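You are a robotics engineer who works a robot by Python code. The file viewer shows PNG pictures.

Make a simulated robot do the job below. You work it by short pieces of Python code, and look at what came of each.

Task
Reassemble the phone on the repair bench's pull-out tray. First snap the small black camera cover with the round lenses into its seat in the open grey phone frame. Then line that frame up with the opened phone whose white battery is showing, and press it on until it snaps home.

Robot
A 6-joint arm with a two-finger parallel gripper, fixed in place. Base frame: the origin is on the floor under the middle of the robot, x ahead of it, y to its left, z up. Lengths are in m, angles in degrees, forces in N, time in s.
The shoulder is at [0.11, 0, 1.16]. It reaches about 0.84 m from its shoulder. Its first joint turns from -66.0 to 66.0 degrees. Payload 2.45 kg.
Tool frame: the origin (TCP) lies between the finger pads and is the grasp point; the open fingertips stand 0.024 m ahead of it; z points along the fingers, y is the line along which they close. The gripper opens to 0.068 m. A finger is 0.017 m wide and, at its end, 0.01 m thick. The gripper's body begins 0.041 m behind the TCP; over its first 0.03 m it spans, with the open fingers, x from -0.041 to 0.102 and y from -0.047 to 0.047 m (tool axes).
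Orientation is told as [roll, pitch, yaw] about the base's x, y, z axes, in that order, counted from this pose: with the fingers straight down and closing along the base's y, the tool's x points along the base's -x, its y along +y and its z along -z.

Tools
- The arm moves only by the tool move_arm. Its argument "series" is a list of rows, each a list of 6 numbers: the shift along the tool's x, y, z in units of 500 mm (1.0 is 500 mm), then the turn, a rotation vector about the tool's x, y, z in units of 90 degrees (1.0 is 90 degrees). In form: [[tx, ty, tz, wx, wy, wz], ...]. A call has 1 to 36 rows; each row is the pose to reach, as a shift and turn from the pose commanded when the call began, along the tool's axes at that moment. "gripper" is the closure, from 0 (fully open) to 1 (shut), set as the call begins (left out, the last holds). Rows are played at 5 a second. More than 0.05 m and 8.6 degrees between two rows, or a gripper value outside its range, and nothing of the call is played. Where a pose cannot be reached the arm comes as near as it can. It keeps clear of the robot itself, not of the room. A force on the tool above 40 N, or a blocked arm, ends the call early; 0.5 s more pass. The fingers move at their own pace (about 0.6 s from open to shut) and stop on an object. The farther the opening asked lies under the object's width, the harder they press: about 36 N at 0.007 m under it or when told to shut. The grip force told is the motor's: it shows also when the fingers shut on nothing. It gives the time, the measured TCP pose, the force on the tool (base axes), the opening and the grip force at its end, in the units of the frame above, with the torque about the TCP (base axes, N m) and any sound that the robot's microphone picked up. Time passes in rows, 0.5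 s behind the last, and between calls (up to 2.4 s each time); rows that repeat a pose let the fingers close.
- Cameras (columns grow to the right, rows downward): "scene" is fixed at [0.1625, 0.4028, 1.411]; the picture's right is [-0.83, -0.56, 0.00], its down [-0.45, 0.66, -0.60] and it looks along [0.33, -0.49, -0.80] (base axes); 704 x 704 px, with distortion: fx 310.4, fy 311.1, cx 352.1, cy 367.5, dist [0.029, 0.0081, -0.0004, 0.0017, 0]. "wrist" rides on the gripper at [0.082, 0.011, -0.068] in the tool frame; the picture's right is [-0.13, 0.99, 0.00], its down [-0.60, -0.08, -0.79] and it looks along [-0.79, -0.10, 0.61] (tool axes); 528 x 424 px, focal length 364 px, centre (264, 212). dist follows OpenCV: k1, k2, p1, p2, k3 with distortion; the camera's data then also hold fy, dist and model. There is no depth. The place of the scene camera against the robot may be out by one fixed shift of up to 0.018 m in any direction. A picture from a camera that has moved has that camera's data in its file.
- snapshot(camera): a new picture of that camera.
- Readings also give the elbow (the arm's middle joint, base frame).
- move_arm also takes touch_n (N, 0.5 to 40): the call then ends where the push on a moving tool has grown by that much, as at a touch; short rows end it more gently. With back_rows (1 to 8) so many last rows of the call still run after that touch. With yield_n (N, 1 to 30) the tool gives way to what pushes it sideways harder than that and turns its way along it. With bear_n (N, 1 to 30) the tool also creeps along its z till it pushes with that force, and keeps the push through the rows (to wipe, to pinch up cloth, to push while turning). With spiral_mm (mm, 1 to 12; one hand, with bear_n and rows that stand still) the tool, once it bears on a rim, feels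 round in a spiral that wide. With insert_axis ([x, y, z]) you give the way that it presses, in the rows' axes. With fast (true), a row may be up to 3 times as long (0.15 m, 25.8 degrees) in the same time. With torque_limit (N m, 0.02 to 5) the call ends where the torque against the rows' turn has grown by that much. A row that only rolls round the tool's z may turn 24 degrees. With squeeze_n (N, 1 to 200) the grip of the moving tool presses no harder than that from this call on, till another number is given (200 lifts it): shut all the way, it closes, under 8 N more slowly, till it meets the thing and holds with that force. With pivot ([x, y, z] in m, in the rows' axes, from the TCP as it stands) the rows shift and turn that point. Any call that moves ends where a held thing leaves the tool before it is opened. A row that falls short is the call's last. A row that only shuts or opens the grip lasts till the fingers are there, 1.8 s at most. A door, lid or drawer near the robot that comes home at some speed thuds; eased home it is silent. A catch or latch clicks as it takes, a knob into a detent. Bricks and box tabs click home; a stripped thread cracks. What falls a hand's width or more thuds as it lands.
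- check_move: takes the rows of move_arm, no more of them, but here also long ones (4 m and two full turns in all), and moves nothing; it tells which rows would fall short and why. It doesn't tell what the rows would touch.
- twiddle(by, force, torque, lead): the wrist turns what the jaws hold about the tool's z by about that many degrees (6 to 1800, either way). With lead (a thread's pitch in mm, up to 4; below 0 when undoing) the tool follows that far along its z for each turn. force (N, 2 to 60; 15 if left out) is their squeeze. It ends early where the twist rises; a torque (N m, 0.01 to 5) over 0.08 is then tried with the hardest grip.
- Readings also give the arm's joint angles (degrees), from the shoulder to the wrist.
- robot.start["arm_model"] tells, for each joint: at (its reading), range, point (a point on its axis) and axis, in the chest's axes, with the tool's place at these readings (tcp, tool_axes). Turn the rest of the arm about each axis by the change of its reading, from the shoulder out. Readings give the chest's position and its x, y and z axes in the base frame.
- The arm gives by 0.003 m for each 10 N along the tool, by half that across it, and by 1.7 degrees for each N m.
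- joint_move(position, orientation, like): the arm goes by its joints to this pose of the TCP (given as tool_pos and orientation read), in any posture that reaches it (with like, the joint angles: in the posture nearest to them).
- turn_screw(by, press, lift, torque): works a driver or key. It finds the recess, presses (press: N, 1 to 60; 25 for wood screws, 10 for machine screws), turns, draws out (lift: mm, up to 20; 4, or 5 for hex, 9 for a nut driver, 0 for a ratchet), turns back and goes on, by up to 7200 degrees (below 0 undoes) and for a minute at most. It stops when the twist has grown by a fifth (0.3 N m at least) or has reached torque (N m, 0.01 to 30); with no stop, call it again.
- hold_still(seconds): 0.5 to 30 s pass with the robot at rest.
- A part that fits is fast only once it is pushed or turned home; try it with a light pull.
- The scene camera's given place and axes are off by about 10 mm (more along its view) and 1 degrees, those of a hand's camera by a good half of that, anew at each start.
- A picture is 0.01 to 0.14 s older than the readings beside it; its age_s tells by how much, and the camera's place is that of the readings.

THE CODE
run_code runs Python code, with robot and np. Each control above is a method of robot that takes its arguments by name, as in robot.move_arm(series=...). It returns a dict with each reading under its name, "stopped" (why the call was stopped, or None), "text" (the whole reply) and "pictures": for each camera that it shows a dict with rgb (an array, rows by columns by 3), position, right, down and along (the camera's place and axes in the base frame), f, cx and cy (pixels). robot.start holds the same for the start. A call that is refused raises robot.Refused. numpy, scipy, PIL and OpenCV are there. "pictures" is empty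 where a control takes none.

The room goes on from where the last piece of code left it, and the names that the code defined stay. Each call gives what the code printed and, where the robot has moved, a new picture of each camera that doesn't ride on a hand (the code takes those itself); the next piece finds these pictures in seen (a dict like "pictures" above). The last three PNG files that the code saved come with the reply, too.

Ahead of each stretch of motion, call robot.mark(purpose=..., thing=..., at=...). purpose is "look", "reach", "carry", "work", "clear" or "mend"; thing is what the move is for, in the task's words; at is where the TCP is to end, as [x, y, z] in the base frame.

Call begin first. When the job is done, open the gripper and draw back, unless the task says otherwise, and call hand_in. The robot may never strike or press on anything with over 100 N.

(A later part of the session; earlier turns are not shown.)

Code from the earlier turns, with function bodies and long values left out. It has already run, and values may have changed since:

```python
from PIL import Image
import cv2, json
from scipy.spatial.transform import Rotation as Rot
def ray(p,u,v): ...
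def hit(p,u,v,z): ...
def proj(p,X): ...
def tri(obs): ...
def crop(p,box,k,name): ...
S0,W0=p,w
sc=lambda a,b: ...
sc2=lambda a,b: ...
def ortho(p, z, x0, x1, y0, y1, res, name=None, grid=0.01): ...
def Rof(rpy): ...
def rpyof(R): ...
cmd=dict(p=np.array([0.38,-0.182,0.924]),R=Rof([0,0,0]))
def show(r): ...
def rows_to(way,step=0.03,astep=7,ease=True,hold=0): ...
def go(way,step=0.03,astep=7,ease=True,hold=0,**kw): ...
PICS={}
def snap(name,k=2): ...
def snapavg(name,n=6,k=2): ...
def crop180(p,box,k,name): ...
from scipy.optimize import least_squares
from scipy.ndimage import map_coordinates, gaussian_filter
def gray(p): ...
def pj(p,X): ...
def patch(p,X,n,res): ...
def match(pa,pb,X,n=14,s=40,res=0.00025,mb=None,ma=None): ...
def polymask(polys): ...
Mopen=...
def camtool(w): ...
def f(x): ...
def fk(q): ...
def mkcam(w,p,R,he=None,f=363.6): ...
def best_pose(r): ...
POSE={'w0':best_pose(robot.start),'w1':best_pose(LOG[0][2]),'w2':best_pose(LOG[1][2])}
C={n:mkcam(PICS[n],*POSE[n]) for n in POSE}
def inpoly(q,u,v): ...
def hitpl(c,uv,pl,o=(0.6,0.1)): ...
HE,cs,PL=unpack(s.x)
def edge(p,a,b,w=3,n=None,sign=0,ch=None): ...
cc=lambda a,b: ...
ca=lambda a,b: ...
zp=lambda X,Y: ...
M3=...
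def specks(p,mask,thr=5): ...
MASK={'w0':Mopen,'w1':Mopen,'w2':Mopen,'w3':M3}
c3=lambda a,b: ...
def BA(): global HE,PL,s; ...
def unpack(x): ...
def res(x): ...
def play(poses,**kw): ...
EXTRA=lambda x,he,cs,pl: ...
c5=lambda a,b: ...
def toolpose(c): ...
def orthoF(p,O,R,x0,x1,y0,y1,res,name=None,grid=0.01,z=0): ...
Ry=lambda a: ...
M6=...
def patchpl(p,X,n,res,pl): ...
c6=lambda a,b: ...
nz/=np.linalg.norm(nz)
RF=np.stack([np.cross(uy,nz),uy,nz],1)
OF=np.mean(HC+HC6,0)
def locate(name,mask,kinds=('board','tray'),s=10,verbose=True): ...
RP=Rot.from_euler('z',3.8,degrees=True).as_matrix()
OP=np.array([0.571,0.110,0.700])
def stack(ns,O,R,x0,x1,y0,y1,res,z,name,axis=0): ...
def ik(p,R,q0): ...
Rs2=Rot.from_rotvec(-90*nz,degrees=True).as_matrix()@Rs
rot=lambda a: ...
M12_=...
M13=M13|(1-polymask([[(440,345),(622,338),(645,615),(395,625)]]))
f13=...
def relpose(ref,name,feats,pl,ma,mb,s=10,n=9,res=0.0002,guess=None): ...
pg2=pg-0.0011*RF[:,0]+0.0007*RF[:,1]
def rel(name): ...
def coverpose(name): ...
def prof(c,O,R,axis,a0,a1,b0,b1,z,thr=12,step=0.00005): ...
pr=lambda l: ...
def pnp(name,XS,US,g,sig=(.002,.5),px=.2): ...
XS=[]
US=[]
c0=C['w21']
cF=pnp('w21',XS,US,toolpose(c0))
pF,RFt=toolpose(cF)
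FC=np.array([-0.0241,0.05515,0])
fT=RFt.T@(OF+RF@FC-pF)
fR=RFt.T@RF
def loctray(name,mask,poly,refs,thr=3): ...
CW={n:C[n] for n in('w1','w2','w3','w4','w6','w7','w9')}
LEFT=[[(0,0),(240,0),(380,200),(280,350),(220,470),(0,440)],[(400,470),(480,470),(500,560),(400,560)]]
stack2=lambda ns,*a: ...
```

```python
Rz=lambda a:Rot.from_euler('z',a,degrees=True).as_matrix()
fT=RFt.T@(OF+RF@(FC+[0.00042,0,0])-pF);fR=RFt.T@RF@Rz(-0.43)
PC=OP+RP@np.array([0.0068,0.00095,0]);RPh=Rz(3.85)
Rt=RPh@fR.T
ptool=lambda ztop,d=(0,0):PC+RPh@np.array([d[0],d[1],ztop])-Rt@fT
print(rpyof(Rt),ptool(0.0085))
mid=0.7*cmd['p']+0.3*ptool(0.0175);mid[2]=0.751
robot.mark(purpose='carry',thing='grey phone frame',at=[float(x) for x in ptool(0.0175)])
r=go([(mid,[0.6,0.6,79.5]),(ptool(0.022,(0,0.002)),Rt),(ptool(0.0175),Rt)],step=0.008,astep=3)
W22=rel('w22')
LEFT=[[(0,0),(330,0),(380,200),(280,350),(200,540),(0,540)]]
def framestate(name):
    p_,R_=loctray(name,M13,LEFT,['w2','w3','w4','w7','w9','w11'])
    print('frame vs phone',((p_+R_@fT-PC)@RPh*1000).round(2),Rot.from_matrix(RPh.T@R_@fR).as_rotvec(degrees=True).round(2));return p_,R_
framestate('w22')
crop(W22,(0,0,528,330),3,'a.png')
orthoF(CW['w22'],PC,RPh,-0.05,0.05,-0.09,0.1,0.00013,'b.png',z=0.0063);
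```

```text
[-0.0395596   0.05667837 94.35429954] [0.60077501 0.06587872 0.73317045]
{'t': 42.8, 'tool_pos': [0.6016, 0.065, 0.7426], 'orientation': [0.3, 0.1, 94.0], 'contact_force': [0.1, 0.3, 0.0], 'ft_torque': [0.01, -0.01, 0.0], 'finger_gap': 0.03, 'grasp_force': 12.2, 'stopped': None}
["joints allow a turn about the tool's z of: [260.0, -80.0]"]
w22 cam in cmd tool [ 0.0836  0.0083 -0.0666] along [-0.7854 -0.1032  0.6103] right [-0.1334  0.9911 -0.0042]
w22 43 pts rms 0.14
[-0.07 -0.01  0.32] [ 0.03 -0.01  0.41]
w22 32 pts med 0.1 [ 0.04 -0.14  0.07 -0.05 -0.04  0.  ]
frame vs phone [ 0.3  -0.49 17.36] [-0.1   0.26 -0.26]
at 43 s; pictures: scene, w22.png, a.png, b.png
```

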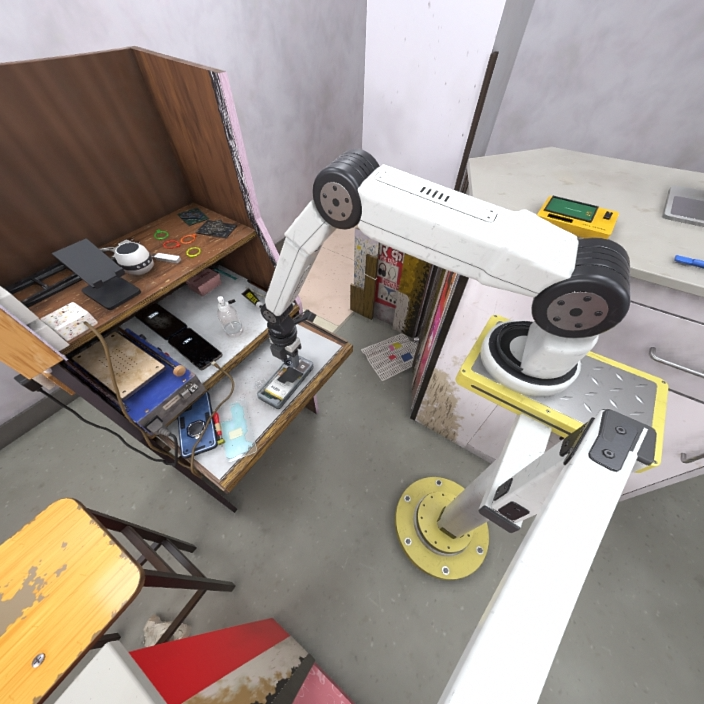

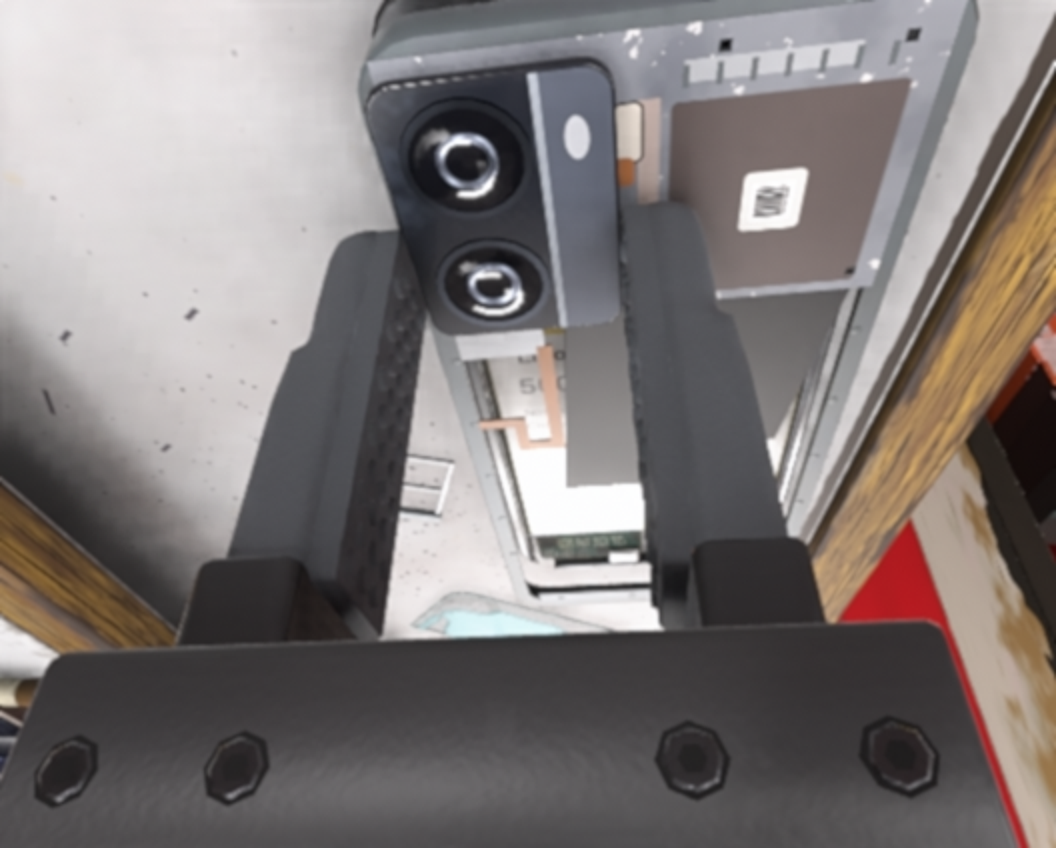

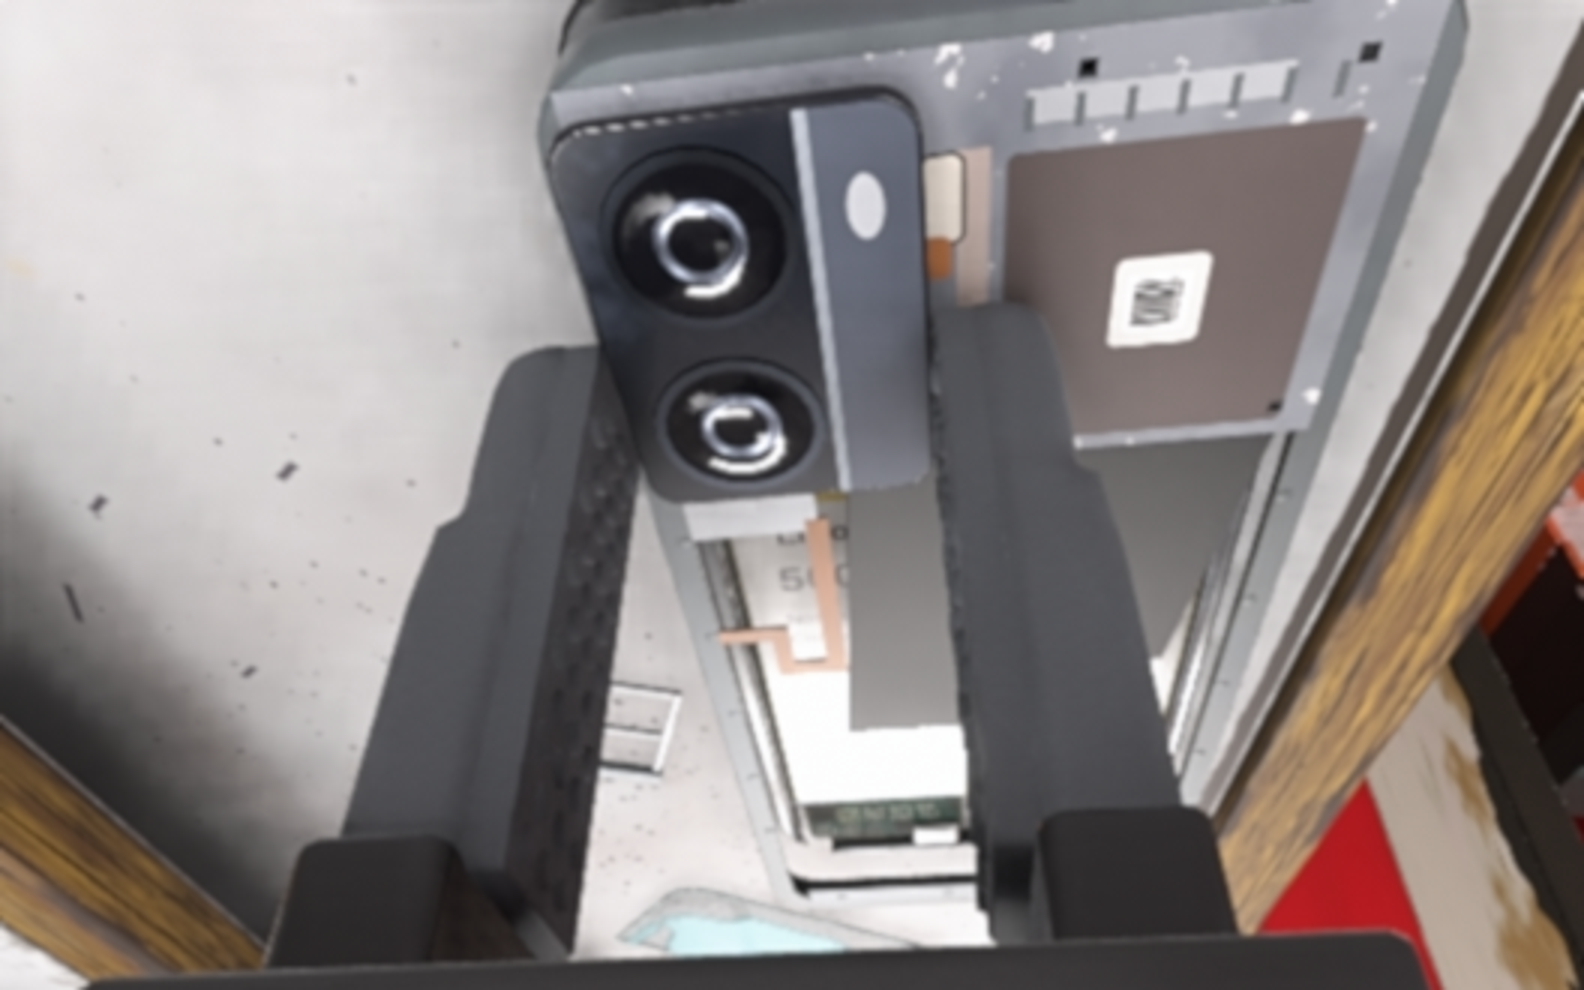

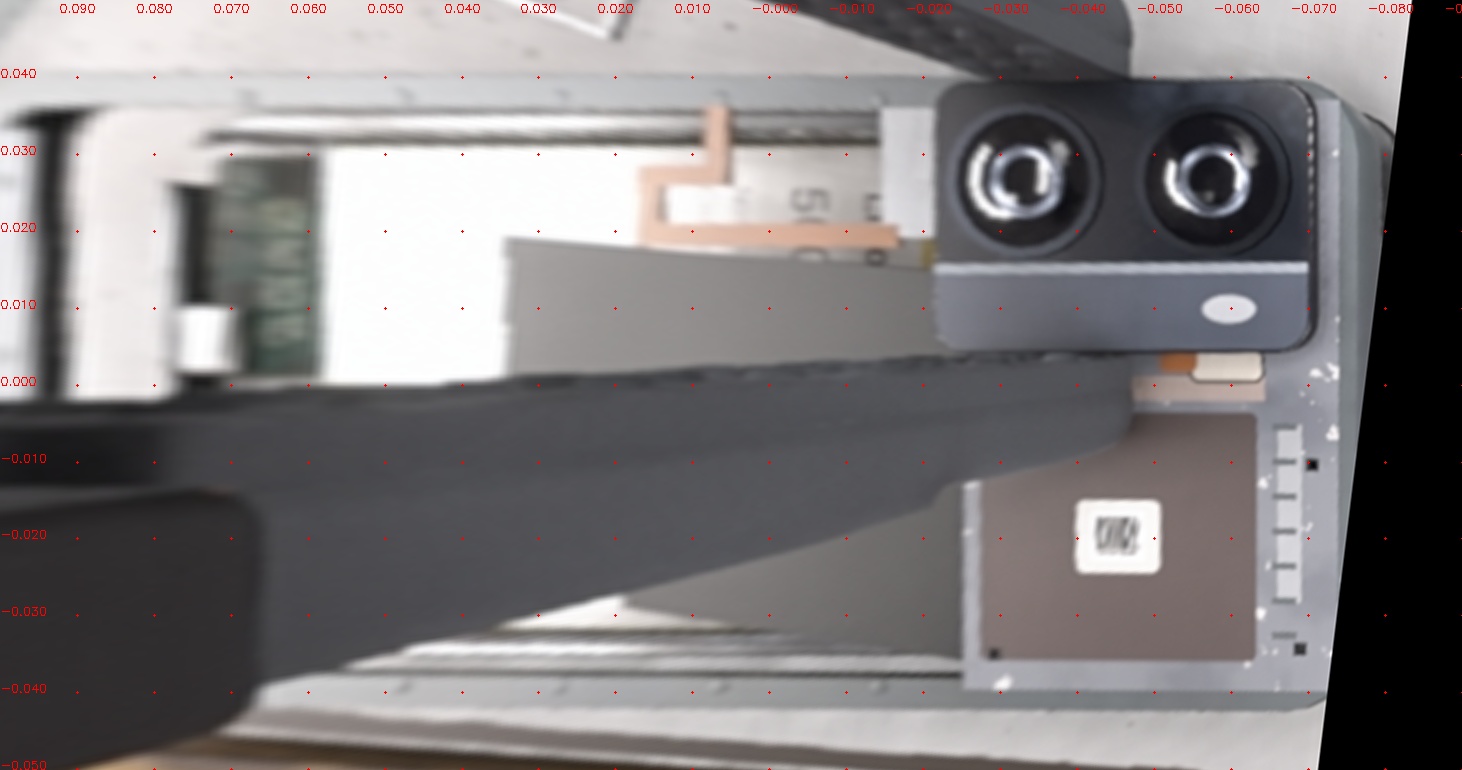

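```python
def check(n):
    c=CW[n];p_,R_=toolpose(c);zf=((p_+R_@fT-PC)@RPh)[2]
    for b in((-.012,.003),(.02,.04),(.045,.066)):print('far wall',b,pr(prof(c,PC,RPh,0,.029,.037,*b,.0063)))
    for b in((-.01,.005),(.015,.03),(.03,.04)):print('near wall',b,pr(prof(c,PC,RPh,0,-.038,-.029,*b,.0063)))
    print('bottom wall',pr(prof(c,PC,RPh,1,.07,.082,.013,.023,.0063)))
    for b in((-.025,-.012),(.005,.025),(.045,.066)):print('far rail',b,pr(prof(c,PC,RPh,0,.032,.04,*b,zf,8)))
    for b in((-.07,-.05),(-.03,-.015),(.01,.025)):print('near rail',b,pr(prof(c,PC,RPh,0,-.038,-.032,*b,zf,8)))
    print('frame top',pr(prof(c,PC,RPh,1,-.083,-.077,-.005,.02,zf,8)))
check('w22')
```

```text
far wall (-0.012, 0.003) 31.05(-113) 32.10(52) 33.50(24) 34.90(-44) 35.70(60)
far wall (0.02, 0.04) 31.10(-142) 32.30(77) 33.20(75) 35.00(-103) 36.05(46)
far wall (0.045, 0.066) 29.70(26) 31.10(-104) 33.00(72) 34.95(-84) 36.15(50)
near wall (-0.01, 0.005) -37.85(-51) -37.20(112) -35.25(-86) -34.50(20) -33.85(-19) -32.45(-28) -31.65(19)
near wall (0.015, 0.03) -37.85(-61) -37.00(85) -35.75(-25) -34.85(94) -33.70(-109) -32.65(-48) -31.65(134) -29.30(-59)
near wall (0.03, 0.04) -37.80(-62) -36.90(78) -35.80(-23) -34.90(90) -33.65(-120) -31.70(52) -30.40(-56)
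bottom wall 72.90(-24) 76.75(62)
far rail (-0.025, -0.012) 32.10(-19) 32.65(68) 36.80(37)
far rail (0.005, 0.025) 32.15(-96) 33.00(53) 36.30(-11) 37.15(14)
far rail (0.045, 0.066) 32.25(-16) 33.55(20) 36.30(-9) 37.30(21)
near rail (-0.07, -0.05) -36.60(-99) -34.25(60)
near rail (-0.03, -0.015) -36.45(-76) -32.80(-105) -32.20(99)
near rail (0.01, 0.025) -37.80(54) -36.35(-35) -32.65(-79)
frame top -81.20(43) -79.65(-11) -79.05(92) -77.80(-25) -77.15(-12)
at 43 s; pictures: none, as the robot has not moved
```

```python
PC=PC+RPh@np.array([-0.00025,0,0])
Rt=RPh@Rot.from_rotvec([0.05,-0.15,0.22],degrees=True).as_matrix()@fR.T
dd=np.array([-0.0003,0.0005])
robot.mark(purpose='carry',thing='grey phone frame',at=[float(x) for x in ptool(0.0085)])
r=go([(ptool(0.0142,dd),Rt)],step=0.0015)
W23=rel('w23');framestate('w23');check('w23')
```

```text
{'t': 43.6, 'tool_pos': [0.601, 0.0659, 0.7387], 'orientation': [-0.3, -0.1, 94.6], 'contact_force': [-0.6, -0.2, -0.4], 'ft_torque': [-0.02, 0.01, 0.0], 'finger_gap': 0.03, 'grasp_force': 12.6, 'stopped': None}
["joints allow a turn about the tool's z of: [260.0, -80.0]"]
w23 cam in cmd tool [ 0.0834  0.0099 -0.0676] along [-0.7883 -0.1025  0.6068] right [-0.1283  0.9917  0.0008]
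w23 44 pts rms 0.63
[-0.07 -0.01  0.38] [ 0.1  -0.05  0.41]
w23 38 pts med 0.07 [ 0.04  0.05  0.13 -0.06  0.02  0.03]
frame vs phone [-0.62  0.32 14.06] [ 0.13 -0.18  0.24]
far wall (-0.012, 0.003) 29.30(-15) 31.20(-120) 32.25(47) 34.30(55)
far wall (0.02, 0.04) 31.25(-154) 32.45(51) 33.30(70)
far wall (0.045, 0.066) 29.95(17) 31.20(-98) 32.40(45) 33.60(44)
near wall (-0.01, 0.005) -37.15(-104) -36.30(128) -35.10(-107) -33.45(48) -32.45(-82) -31.60(84) -30.40(-41)
near wall (0.015, 0.03) -37.35(-100) -36.40(110) -35.45(-33) -34.70(87) -33.75(-61) -32.55(-83) -31.60(160) -30.20(-39) -29.45(-40)
near wall (0.03, 0.04) -37.40(-94) -36.45(98) -35.55(-15) -34.75(89) -33.50(-105) -30.75(-13)
bottom wall 72.80(-14) 77.50(56)
far rail (-0.025, -0.012) 32.25(70) 36.15(29)
far rail (0.005, 0.025) 32.20(-8) 35.45(-25) 36.35(15)
far rail (0.045, 0.066) 32.20(22) 35.10(-12) 36.10(15)
near rail (-0.07, -0.05) -36.75(-100) -34.40(64)
near rail (-0.03, -0.015) -36.95(-76) -33.35(-117) -32.60(152)
near rail (0.01, 0.025) -37.30(-37) -33.60(-105) -32.75(121)
frame top -80.40(51) -78.90(-10) -78.30(92) -77.60(-19) -77.20(-23)
at 44 s; pictures: scene, w23.png, a.png
```

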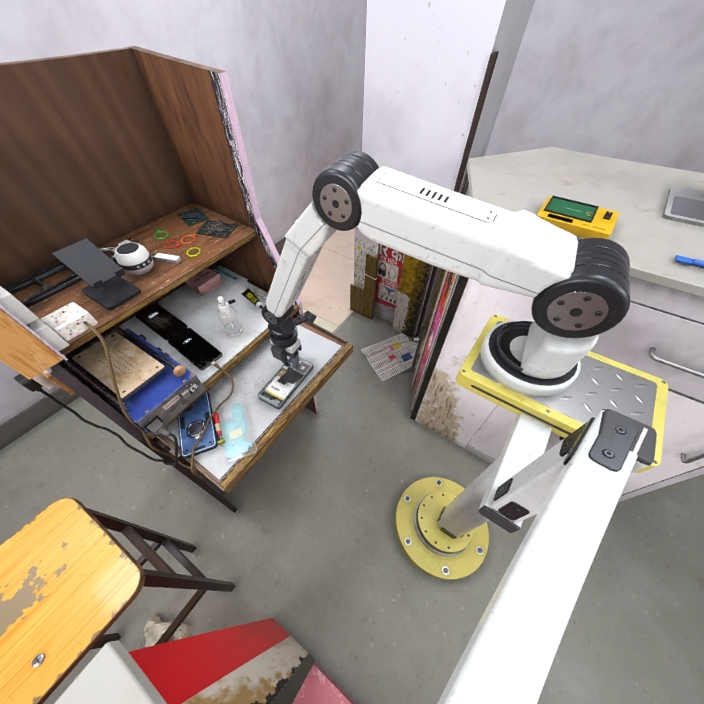

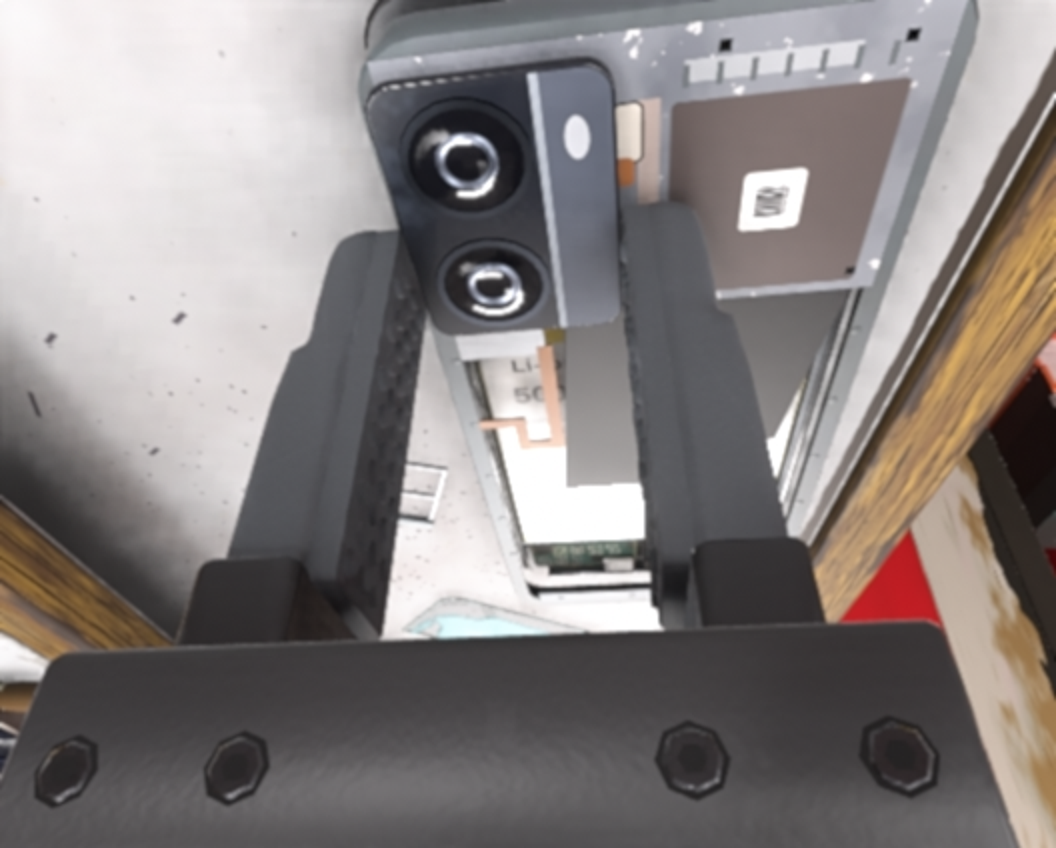

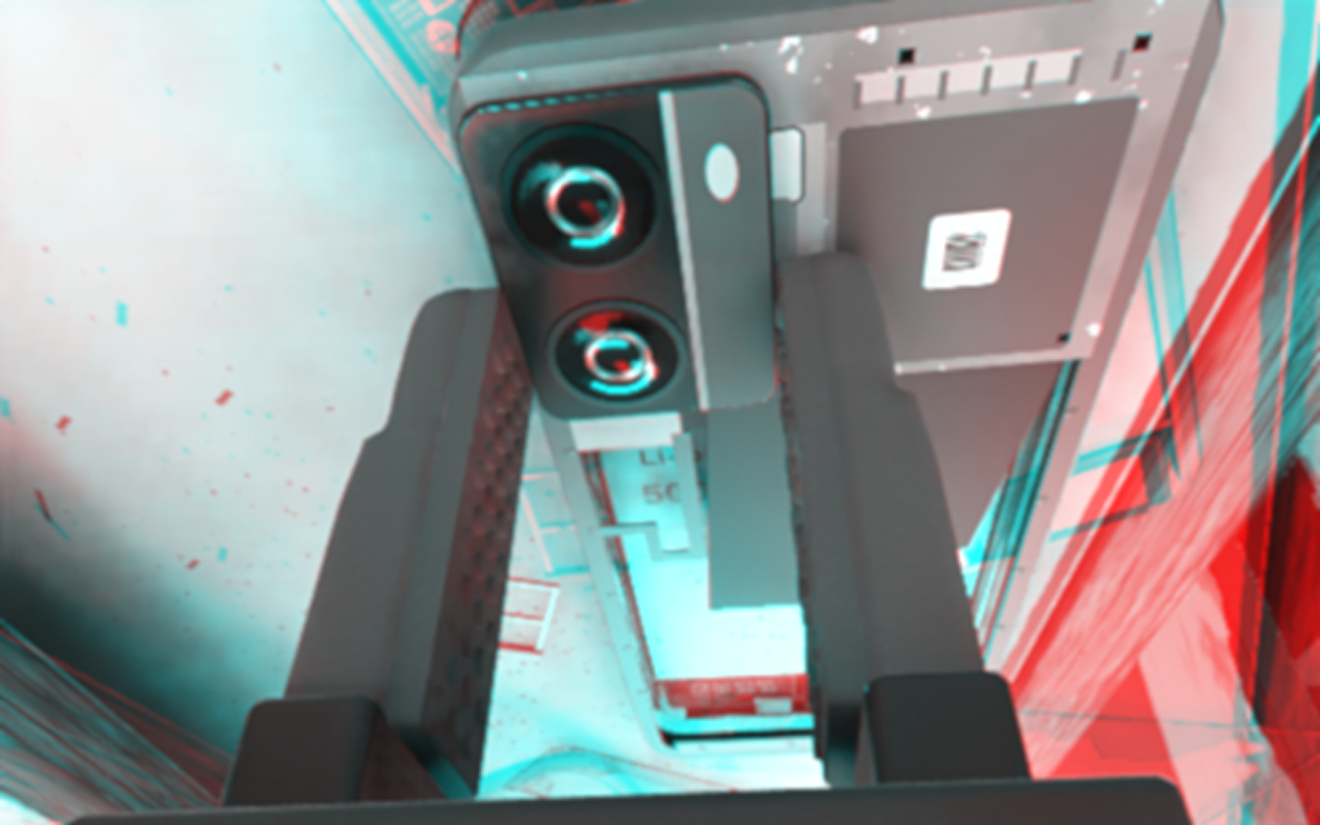

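```python
Rt=RPh@Rot.from_rotvec([0.0,-0.05,0.03],degrees=True).as_matrix()@fR.T
dd=np.array([0.0000,0.0003])
r=play([(ptool(z,dd),Rt) for z in np.arange(0.0137,0.0040,-0.0006)],touch_n=3)
W24=rel('w24');framestate('w24');check('w24')
```

```text
{'t': 46.5, 'tool_pos': [0.6026, 0.0653, 0.7327], 'orientation': [-0.3, -0.1, 94.6], 'contact_force': [0.8, -0.3, 0.2], 'ft_torque': [-0.04, 0.05, 0.04], 'finger_gap': 0.03, 'grasp_force': 12.6, 'stopped': "stopped in row 12: the force on the tool changed by as much as was asked; the commanded pose now lies on the row's line, as far along as the tool got"}
["joints allow a turn about the tool's z of: [260.0, -80.0]", 'heard: snap', "stopped in row 12: the force on the tool changed by as much as was asked; the commanded pose now lies on the row's line, as far along as the tool got"]
fk [0.601  0.0664 0.7328] [-0.1884 -0.1439 94.6424]
w24 cam in cmd tool [ 0.0822  0.0079 -0.0684] along [-0.789  -0.1001  0.6062] right [-0.1262  0.9921 -0.0004]
w24 44 pts rms 0.66
[-0.09  0.05  0.29] [ 0.28 -0.38  0.42]
w24 38 pts med 0.07 [-0.    0.17  0.07 -0.04  0.02 -0.  ]
frame vs phone [0.77 0.33 8.22] [ 0.14 -0.18  0.26]
far wall (-0.012, 0.003) 32.05(-126) 32.90(39) 34.10(48)
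far wall (0.02, 0.04) 32.00(-128) 32.95(74) 34.15(14)
far wall (0.045, 0.066) 31.80(-70) 32.85(73) 36.80(-13)
near wall (-0.01, 0.005) -36.90(-51) -33.40(-56) -32.60(63) -31.75(-80) -30.95(175)
near wall (0.015, 0.03) -37.10(-34) -33.50(-52) -32.70(63) -31.85(-75) -31.00(141) -29.25(-25)
near wall (0.03, 0.04) -37.15(-29) -33.55(-53) -32.75(34) -31.80(-70) -30.95(18) -29.75(-44)
bottom wall 73.00(-23) 76.70(66)
far rail (-0.025, -0.012) 32.40(80) 33.25(-10) 33.85(24) 37.40(26)
far rail (0.005, 0.025) 32.45(84) 33.80(9) 36.70(-22) 37.60(13)
far rail (0.045, 0.066) 32.25(70) 33.50(11) 36.40(-14) 37.40(11)
near rail (-0.07, -0.05) -35.55(-97) -33.15(63)
near rail (-0.03, -0.015) -35.75(-71) -32.30(-64)
near rail (0.01, 0.025) -36.05(-36) -33.50(8) -32.55(-53)
frame top -80.35(53) -78.85(-9) -78.25(90) -77.55(-19) -77.20(-19)
at 47 s; pictures: scene, w24.png, a.png
```

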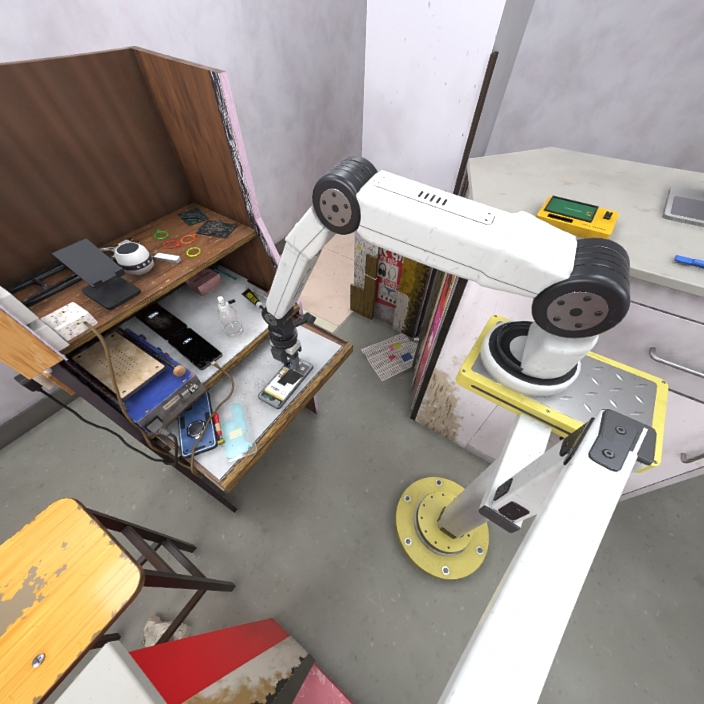

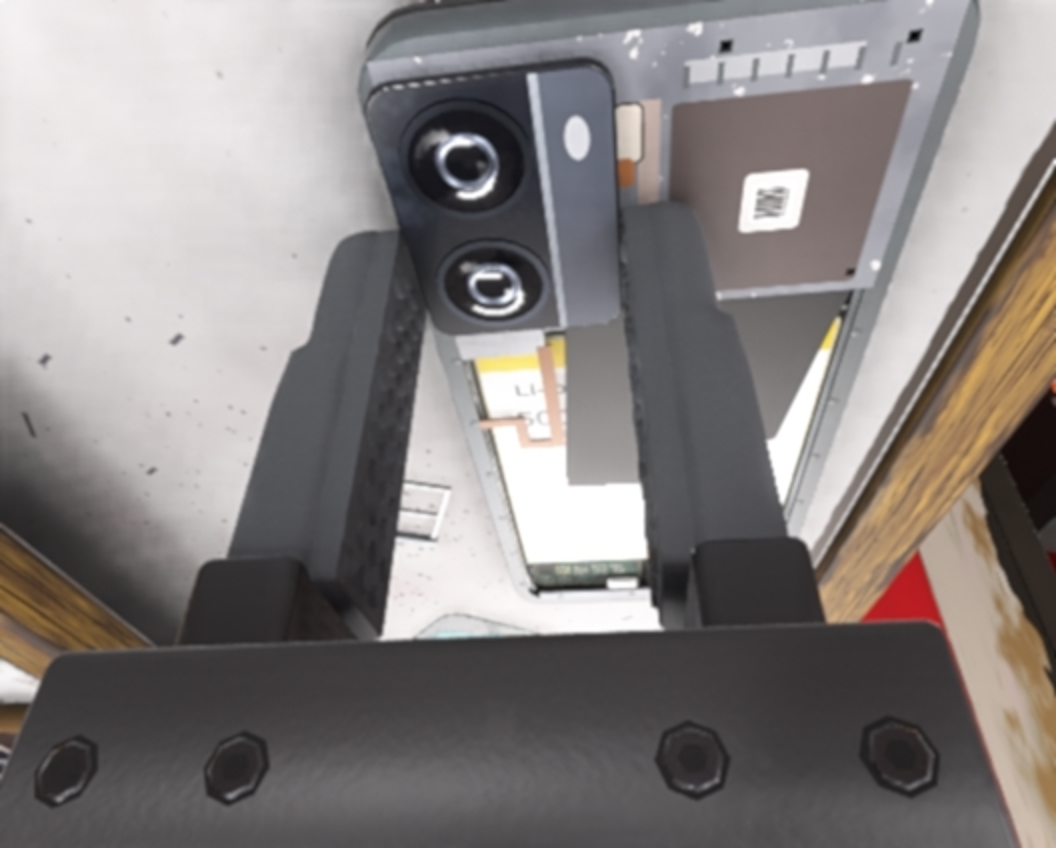

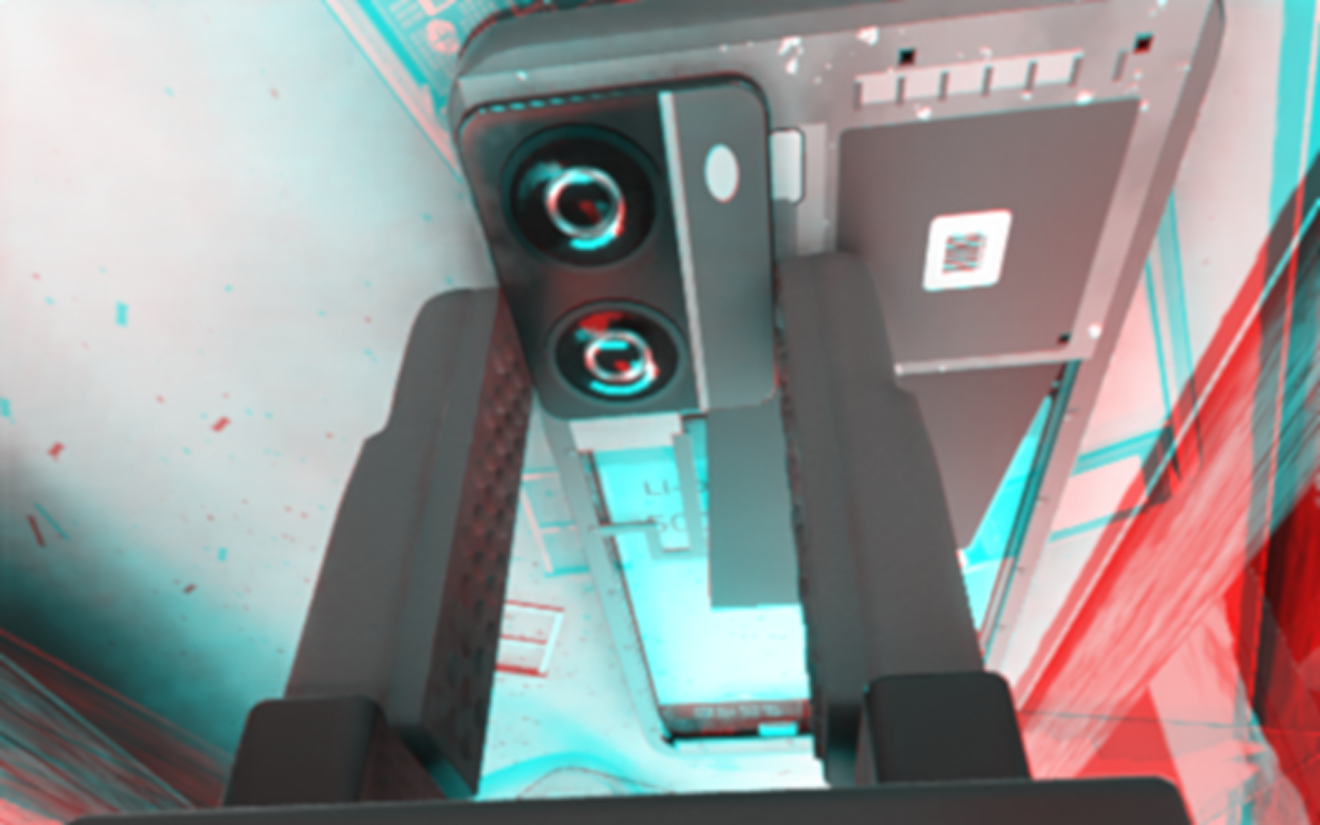

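```python
cmd['p']=ptool(0.0082,dd)
PC2=PC+RPh@np.array([0.0006,0.0002,0]);RP2=Rz(4.08);Rp=Rof([0,0,94.08])
pp=lambda z:PC2+RP2@np.array([-0.0004,0.040,z+0.0245])
robot.mark(purpose='reach',thing='grey phone frame',at=[float(x) for x in pp(0.0082)])
rows,pe,Re=rows_to([(cmd['p']+[0,0.001,0.008],Rt),((cmd['p']+pp(0.0082))/2+[0,0,0.013],Rp),(pp(0.0135),Rp)],0.009,8)
r=robot.move_arm(series=[[0.]*6]*3+rows,gripper=0.06);cmd['p'],cmd['R']=pe,Re;show(r)
W25=snapavg('w25');POSE['w25']=best_pose(r)
p_,R_=loctray('w25',Mopen,[[(0,0),(250,0),(250,230),(140,350),(50,540),(0,540)]],['w2','w3','w4','w7','w9','w11'])
print(((p_+R_@[0,0,.024]-PC2)@RP2*1000).round(2))
orthoF(CW['w25'],PC2,RP2,-0.06,0.06,-0.02,0.1,0.00012,'b.png',z=0.0082);
```

```text
{'t': 50.5, 'tool_pos': [0.5753, 0.1505, 0.7373], 'orientation': [-0.2, -0.2, 94.1], 'contact_force': [0.0, -0.2, 0.2], 'ft_torque': [-0.01, 0.02, -0.04], 'finger_gap': 0.0642, 'grasp_force': 0.0, 'stopped': None}
["joints allow a turn about the tool's z of: [250.0, -90.0]"]
w25 cam in cmd tool [ 0.0836  0.0094 -0.0658] along [-0.7874 -0.1041  0.6075] right [-0.1293  0.9916  0.0023]
w25 78 pts med 0.34 [ 0.09  0.19  0.26 -0.09  0.01 -0.07]
[-0.12 39.59 13.38]
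at 51 s; pictures: scene, w25.png, b.png
```

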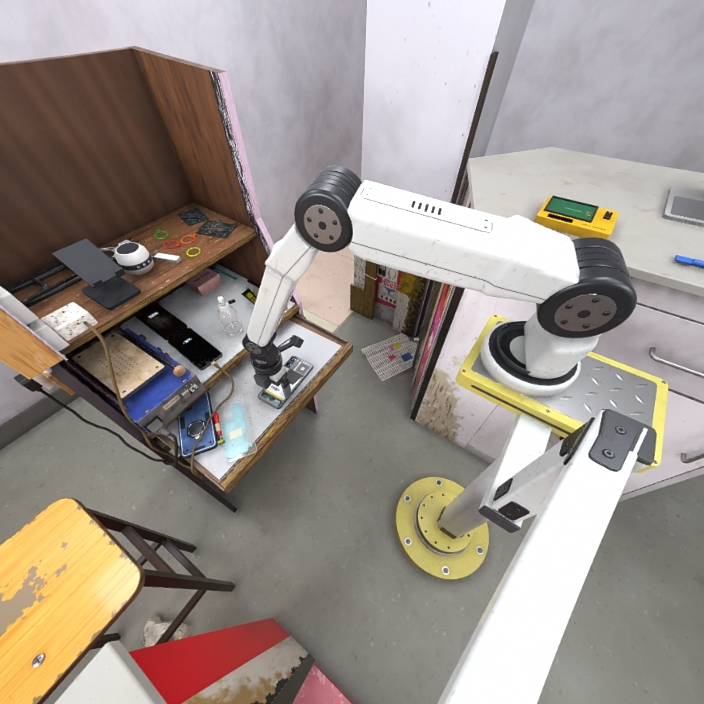

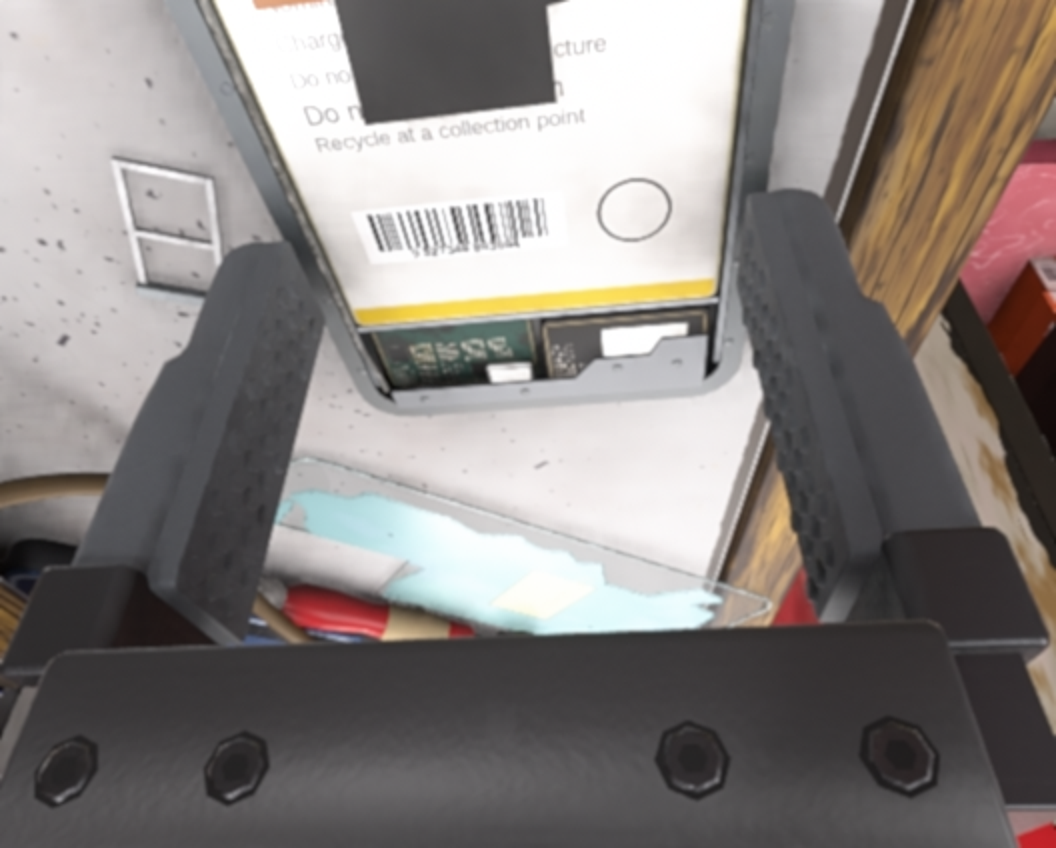

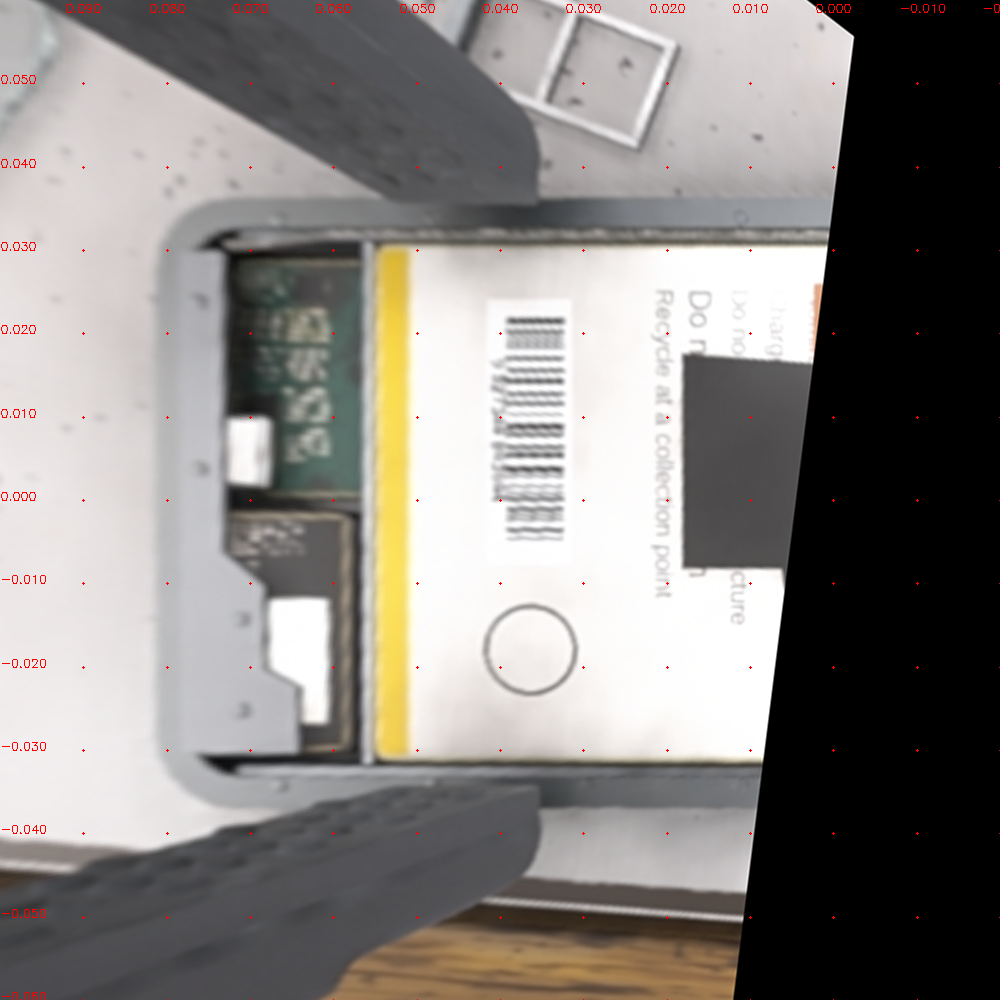

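```python
robot.mark(purpose='work',thing='grey phone frame',at=[float(x) for x in pp(0.0082)])
r=play([(pp(z)-0.0005*RP2[:,0],Rp) for z in [0.0115]+list(np.arange(0.0098,-0.001,-0.0008))],touch_n=14)
W26=snapavg('w26');POSE['w26']=best_pose(r)
CW['w25']=CW['w25'];MASK['w25']=Mopen
p_,R_=loctray('w26',Mopen,[[(0,0),(150,0),(100,150),(120,330),(50,450),(0,450)],[(380,425),(720,410),(700,540)]],['w25','w4','w9','w11'])
print(((p_+R_@[0,0,.024]-PC2)@RP2*1000).round(2))
a=orthoF(CW['w25'],PC2,RP2,-0.06,0.06,-0.02,0.1,0.00012,z=0.0082);b=orthoF(CW['w26'],PC2,RP2,-0.06,0.06,-0.02,0.1,0.00012,z=0.0082)
Image.fromarray(np.stack([a[...,1],b[...,1],b[...,1]],-1)).save('b.png')
```

```text
{'t': 53.3, 'tool_pos': [0.5745, 0.1523, 0.7326], 'orientation': [-0.1, -0.2, 94.0], 'contact_force': [-1.0, -0.3, 1.4], 'ft_torque': [-0.04, 0.05, 0.0], 'finger_gap': 0.0642, 'grasp_force': 0.3, 'stopped': "stopped in row 11: the force on the tool changed by as much as was asked; the commanded pose now lies on the row's line, as far along as the tool got"}
["joints allow a turn about the tool's z of: [250.0, -90.0]", "stopped in row 11: the force on the tool changed by as much as was asked; the commanded pose now lies on the row's line, as far along as the tool got"]
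fk [0.5742 0.1517 0.7318] [ 0.0253 -0.0824 94.0298]
w26 cam in cmd tool [ 0.0818  0.0096 -0.0689] along [-0.7868 -0.1032  0.6085] right [-0.1301  0.9916  0.0001]
w26 56 pts med 0.11 [ 0.79  0.12  0.54 -0.03 -0.05 -0.03]
[-0.06 40.49  8.55]
at 53 s; pictures: scene, w26.png, b.png
```

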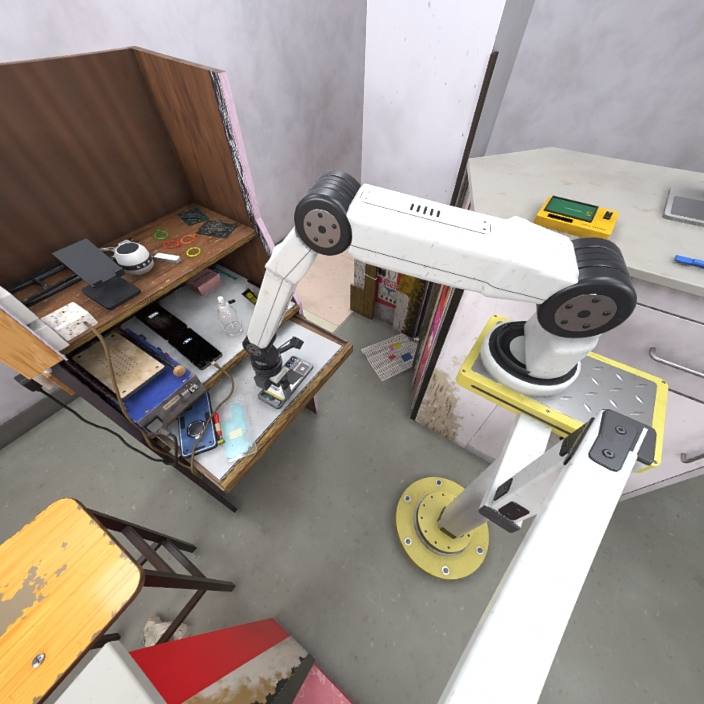

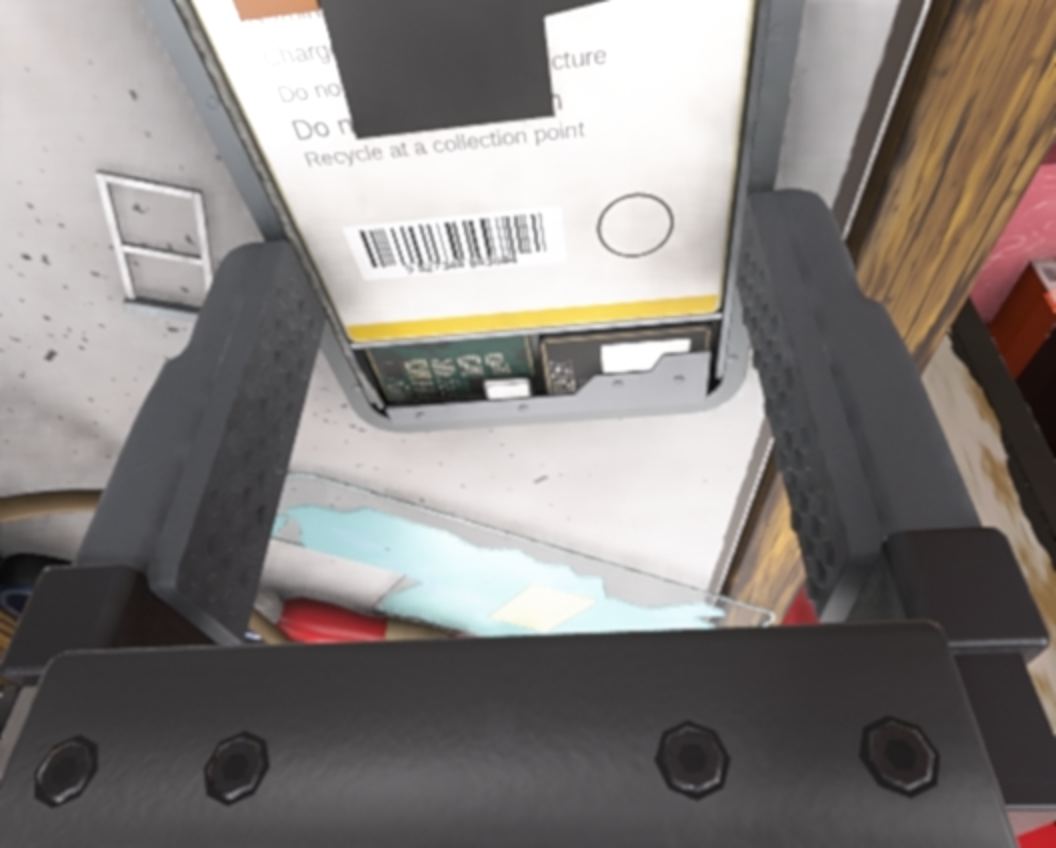

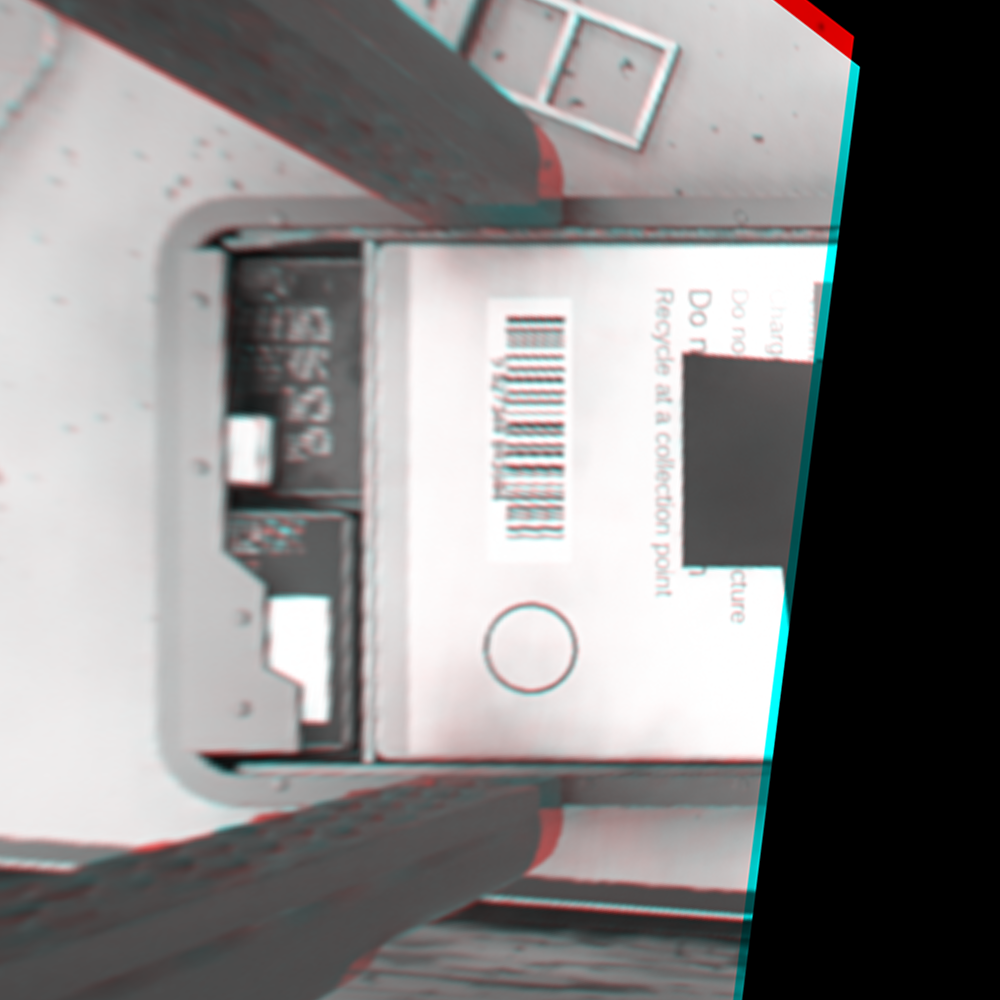

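```python
robot.mark(purpose='clear',thing='phone',at=[0.53,0.02,0.85])
r=go([(cmd['p']+[0,-0.002,0.025],Rp),([0.53,0.02,0.85],[0,0,75])],step=0.03,gripper=0.0)
W27=snapavg('w27');POSE['w27']=best_pose(r)
CW['w27']=mkcam(W27,*POSE['w27'])
orthoF(CW['w27'],PC2,RP2,-0.06,0.06,-0.1,0.1,0.00015,'b.png',z=0.0082)
S1=robot.snapshot(camera='scene')['pictures']['scene']
a=np.concatenate([S0['rgb'][270:500,130:370],S1['rgb'][270:500,130:370]],1)
Image.fromarray(cv2.resize(a,None,fx=3.3,fy=3.3,interpolation=cv2.INTER_CUBIC)).save('a.png')
```

```text
{'t': 55.4, 'tool_pos': [0.5282, 0.0176, 0.8498], 'orientation': [0.1, -0.2, 75.1], 'contact_force': [-0.6, -0.4, -0.4], 'ft_torque': [-0.01, -0.02, 0.02], 'finger_gap': 0.0677, 'grasp_force': 0.0, 'stopped': None}
["joints allow a turn about the tool's z of: [240.0, -100.0]"]
w27 cam in cmd tool [ 0.0839  0.0105 -0.067 ] along [-0.789  -0.1013  0.606 ] right [-0.1294  0.9916 -0.0027]
at 55 s; pictures: scene, w27.png, b.png, a.png
```

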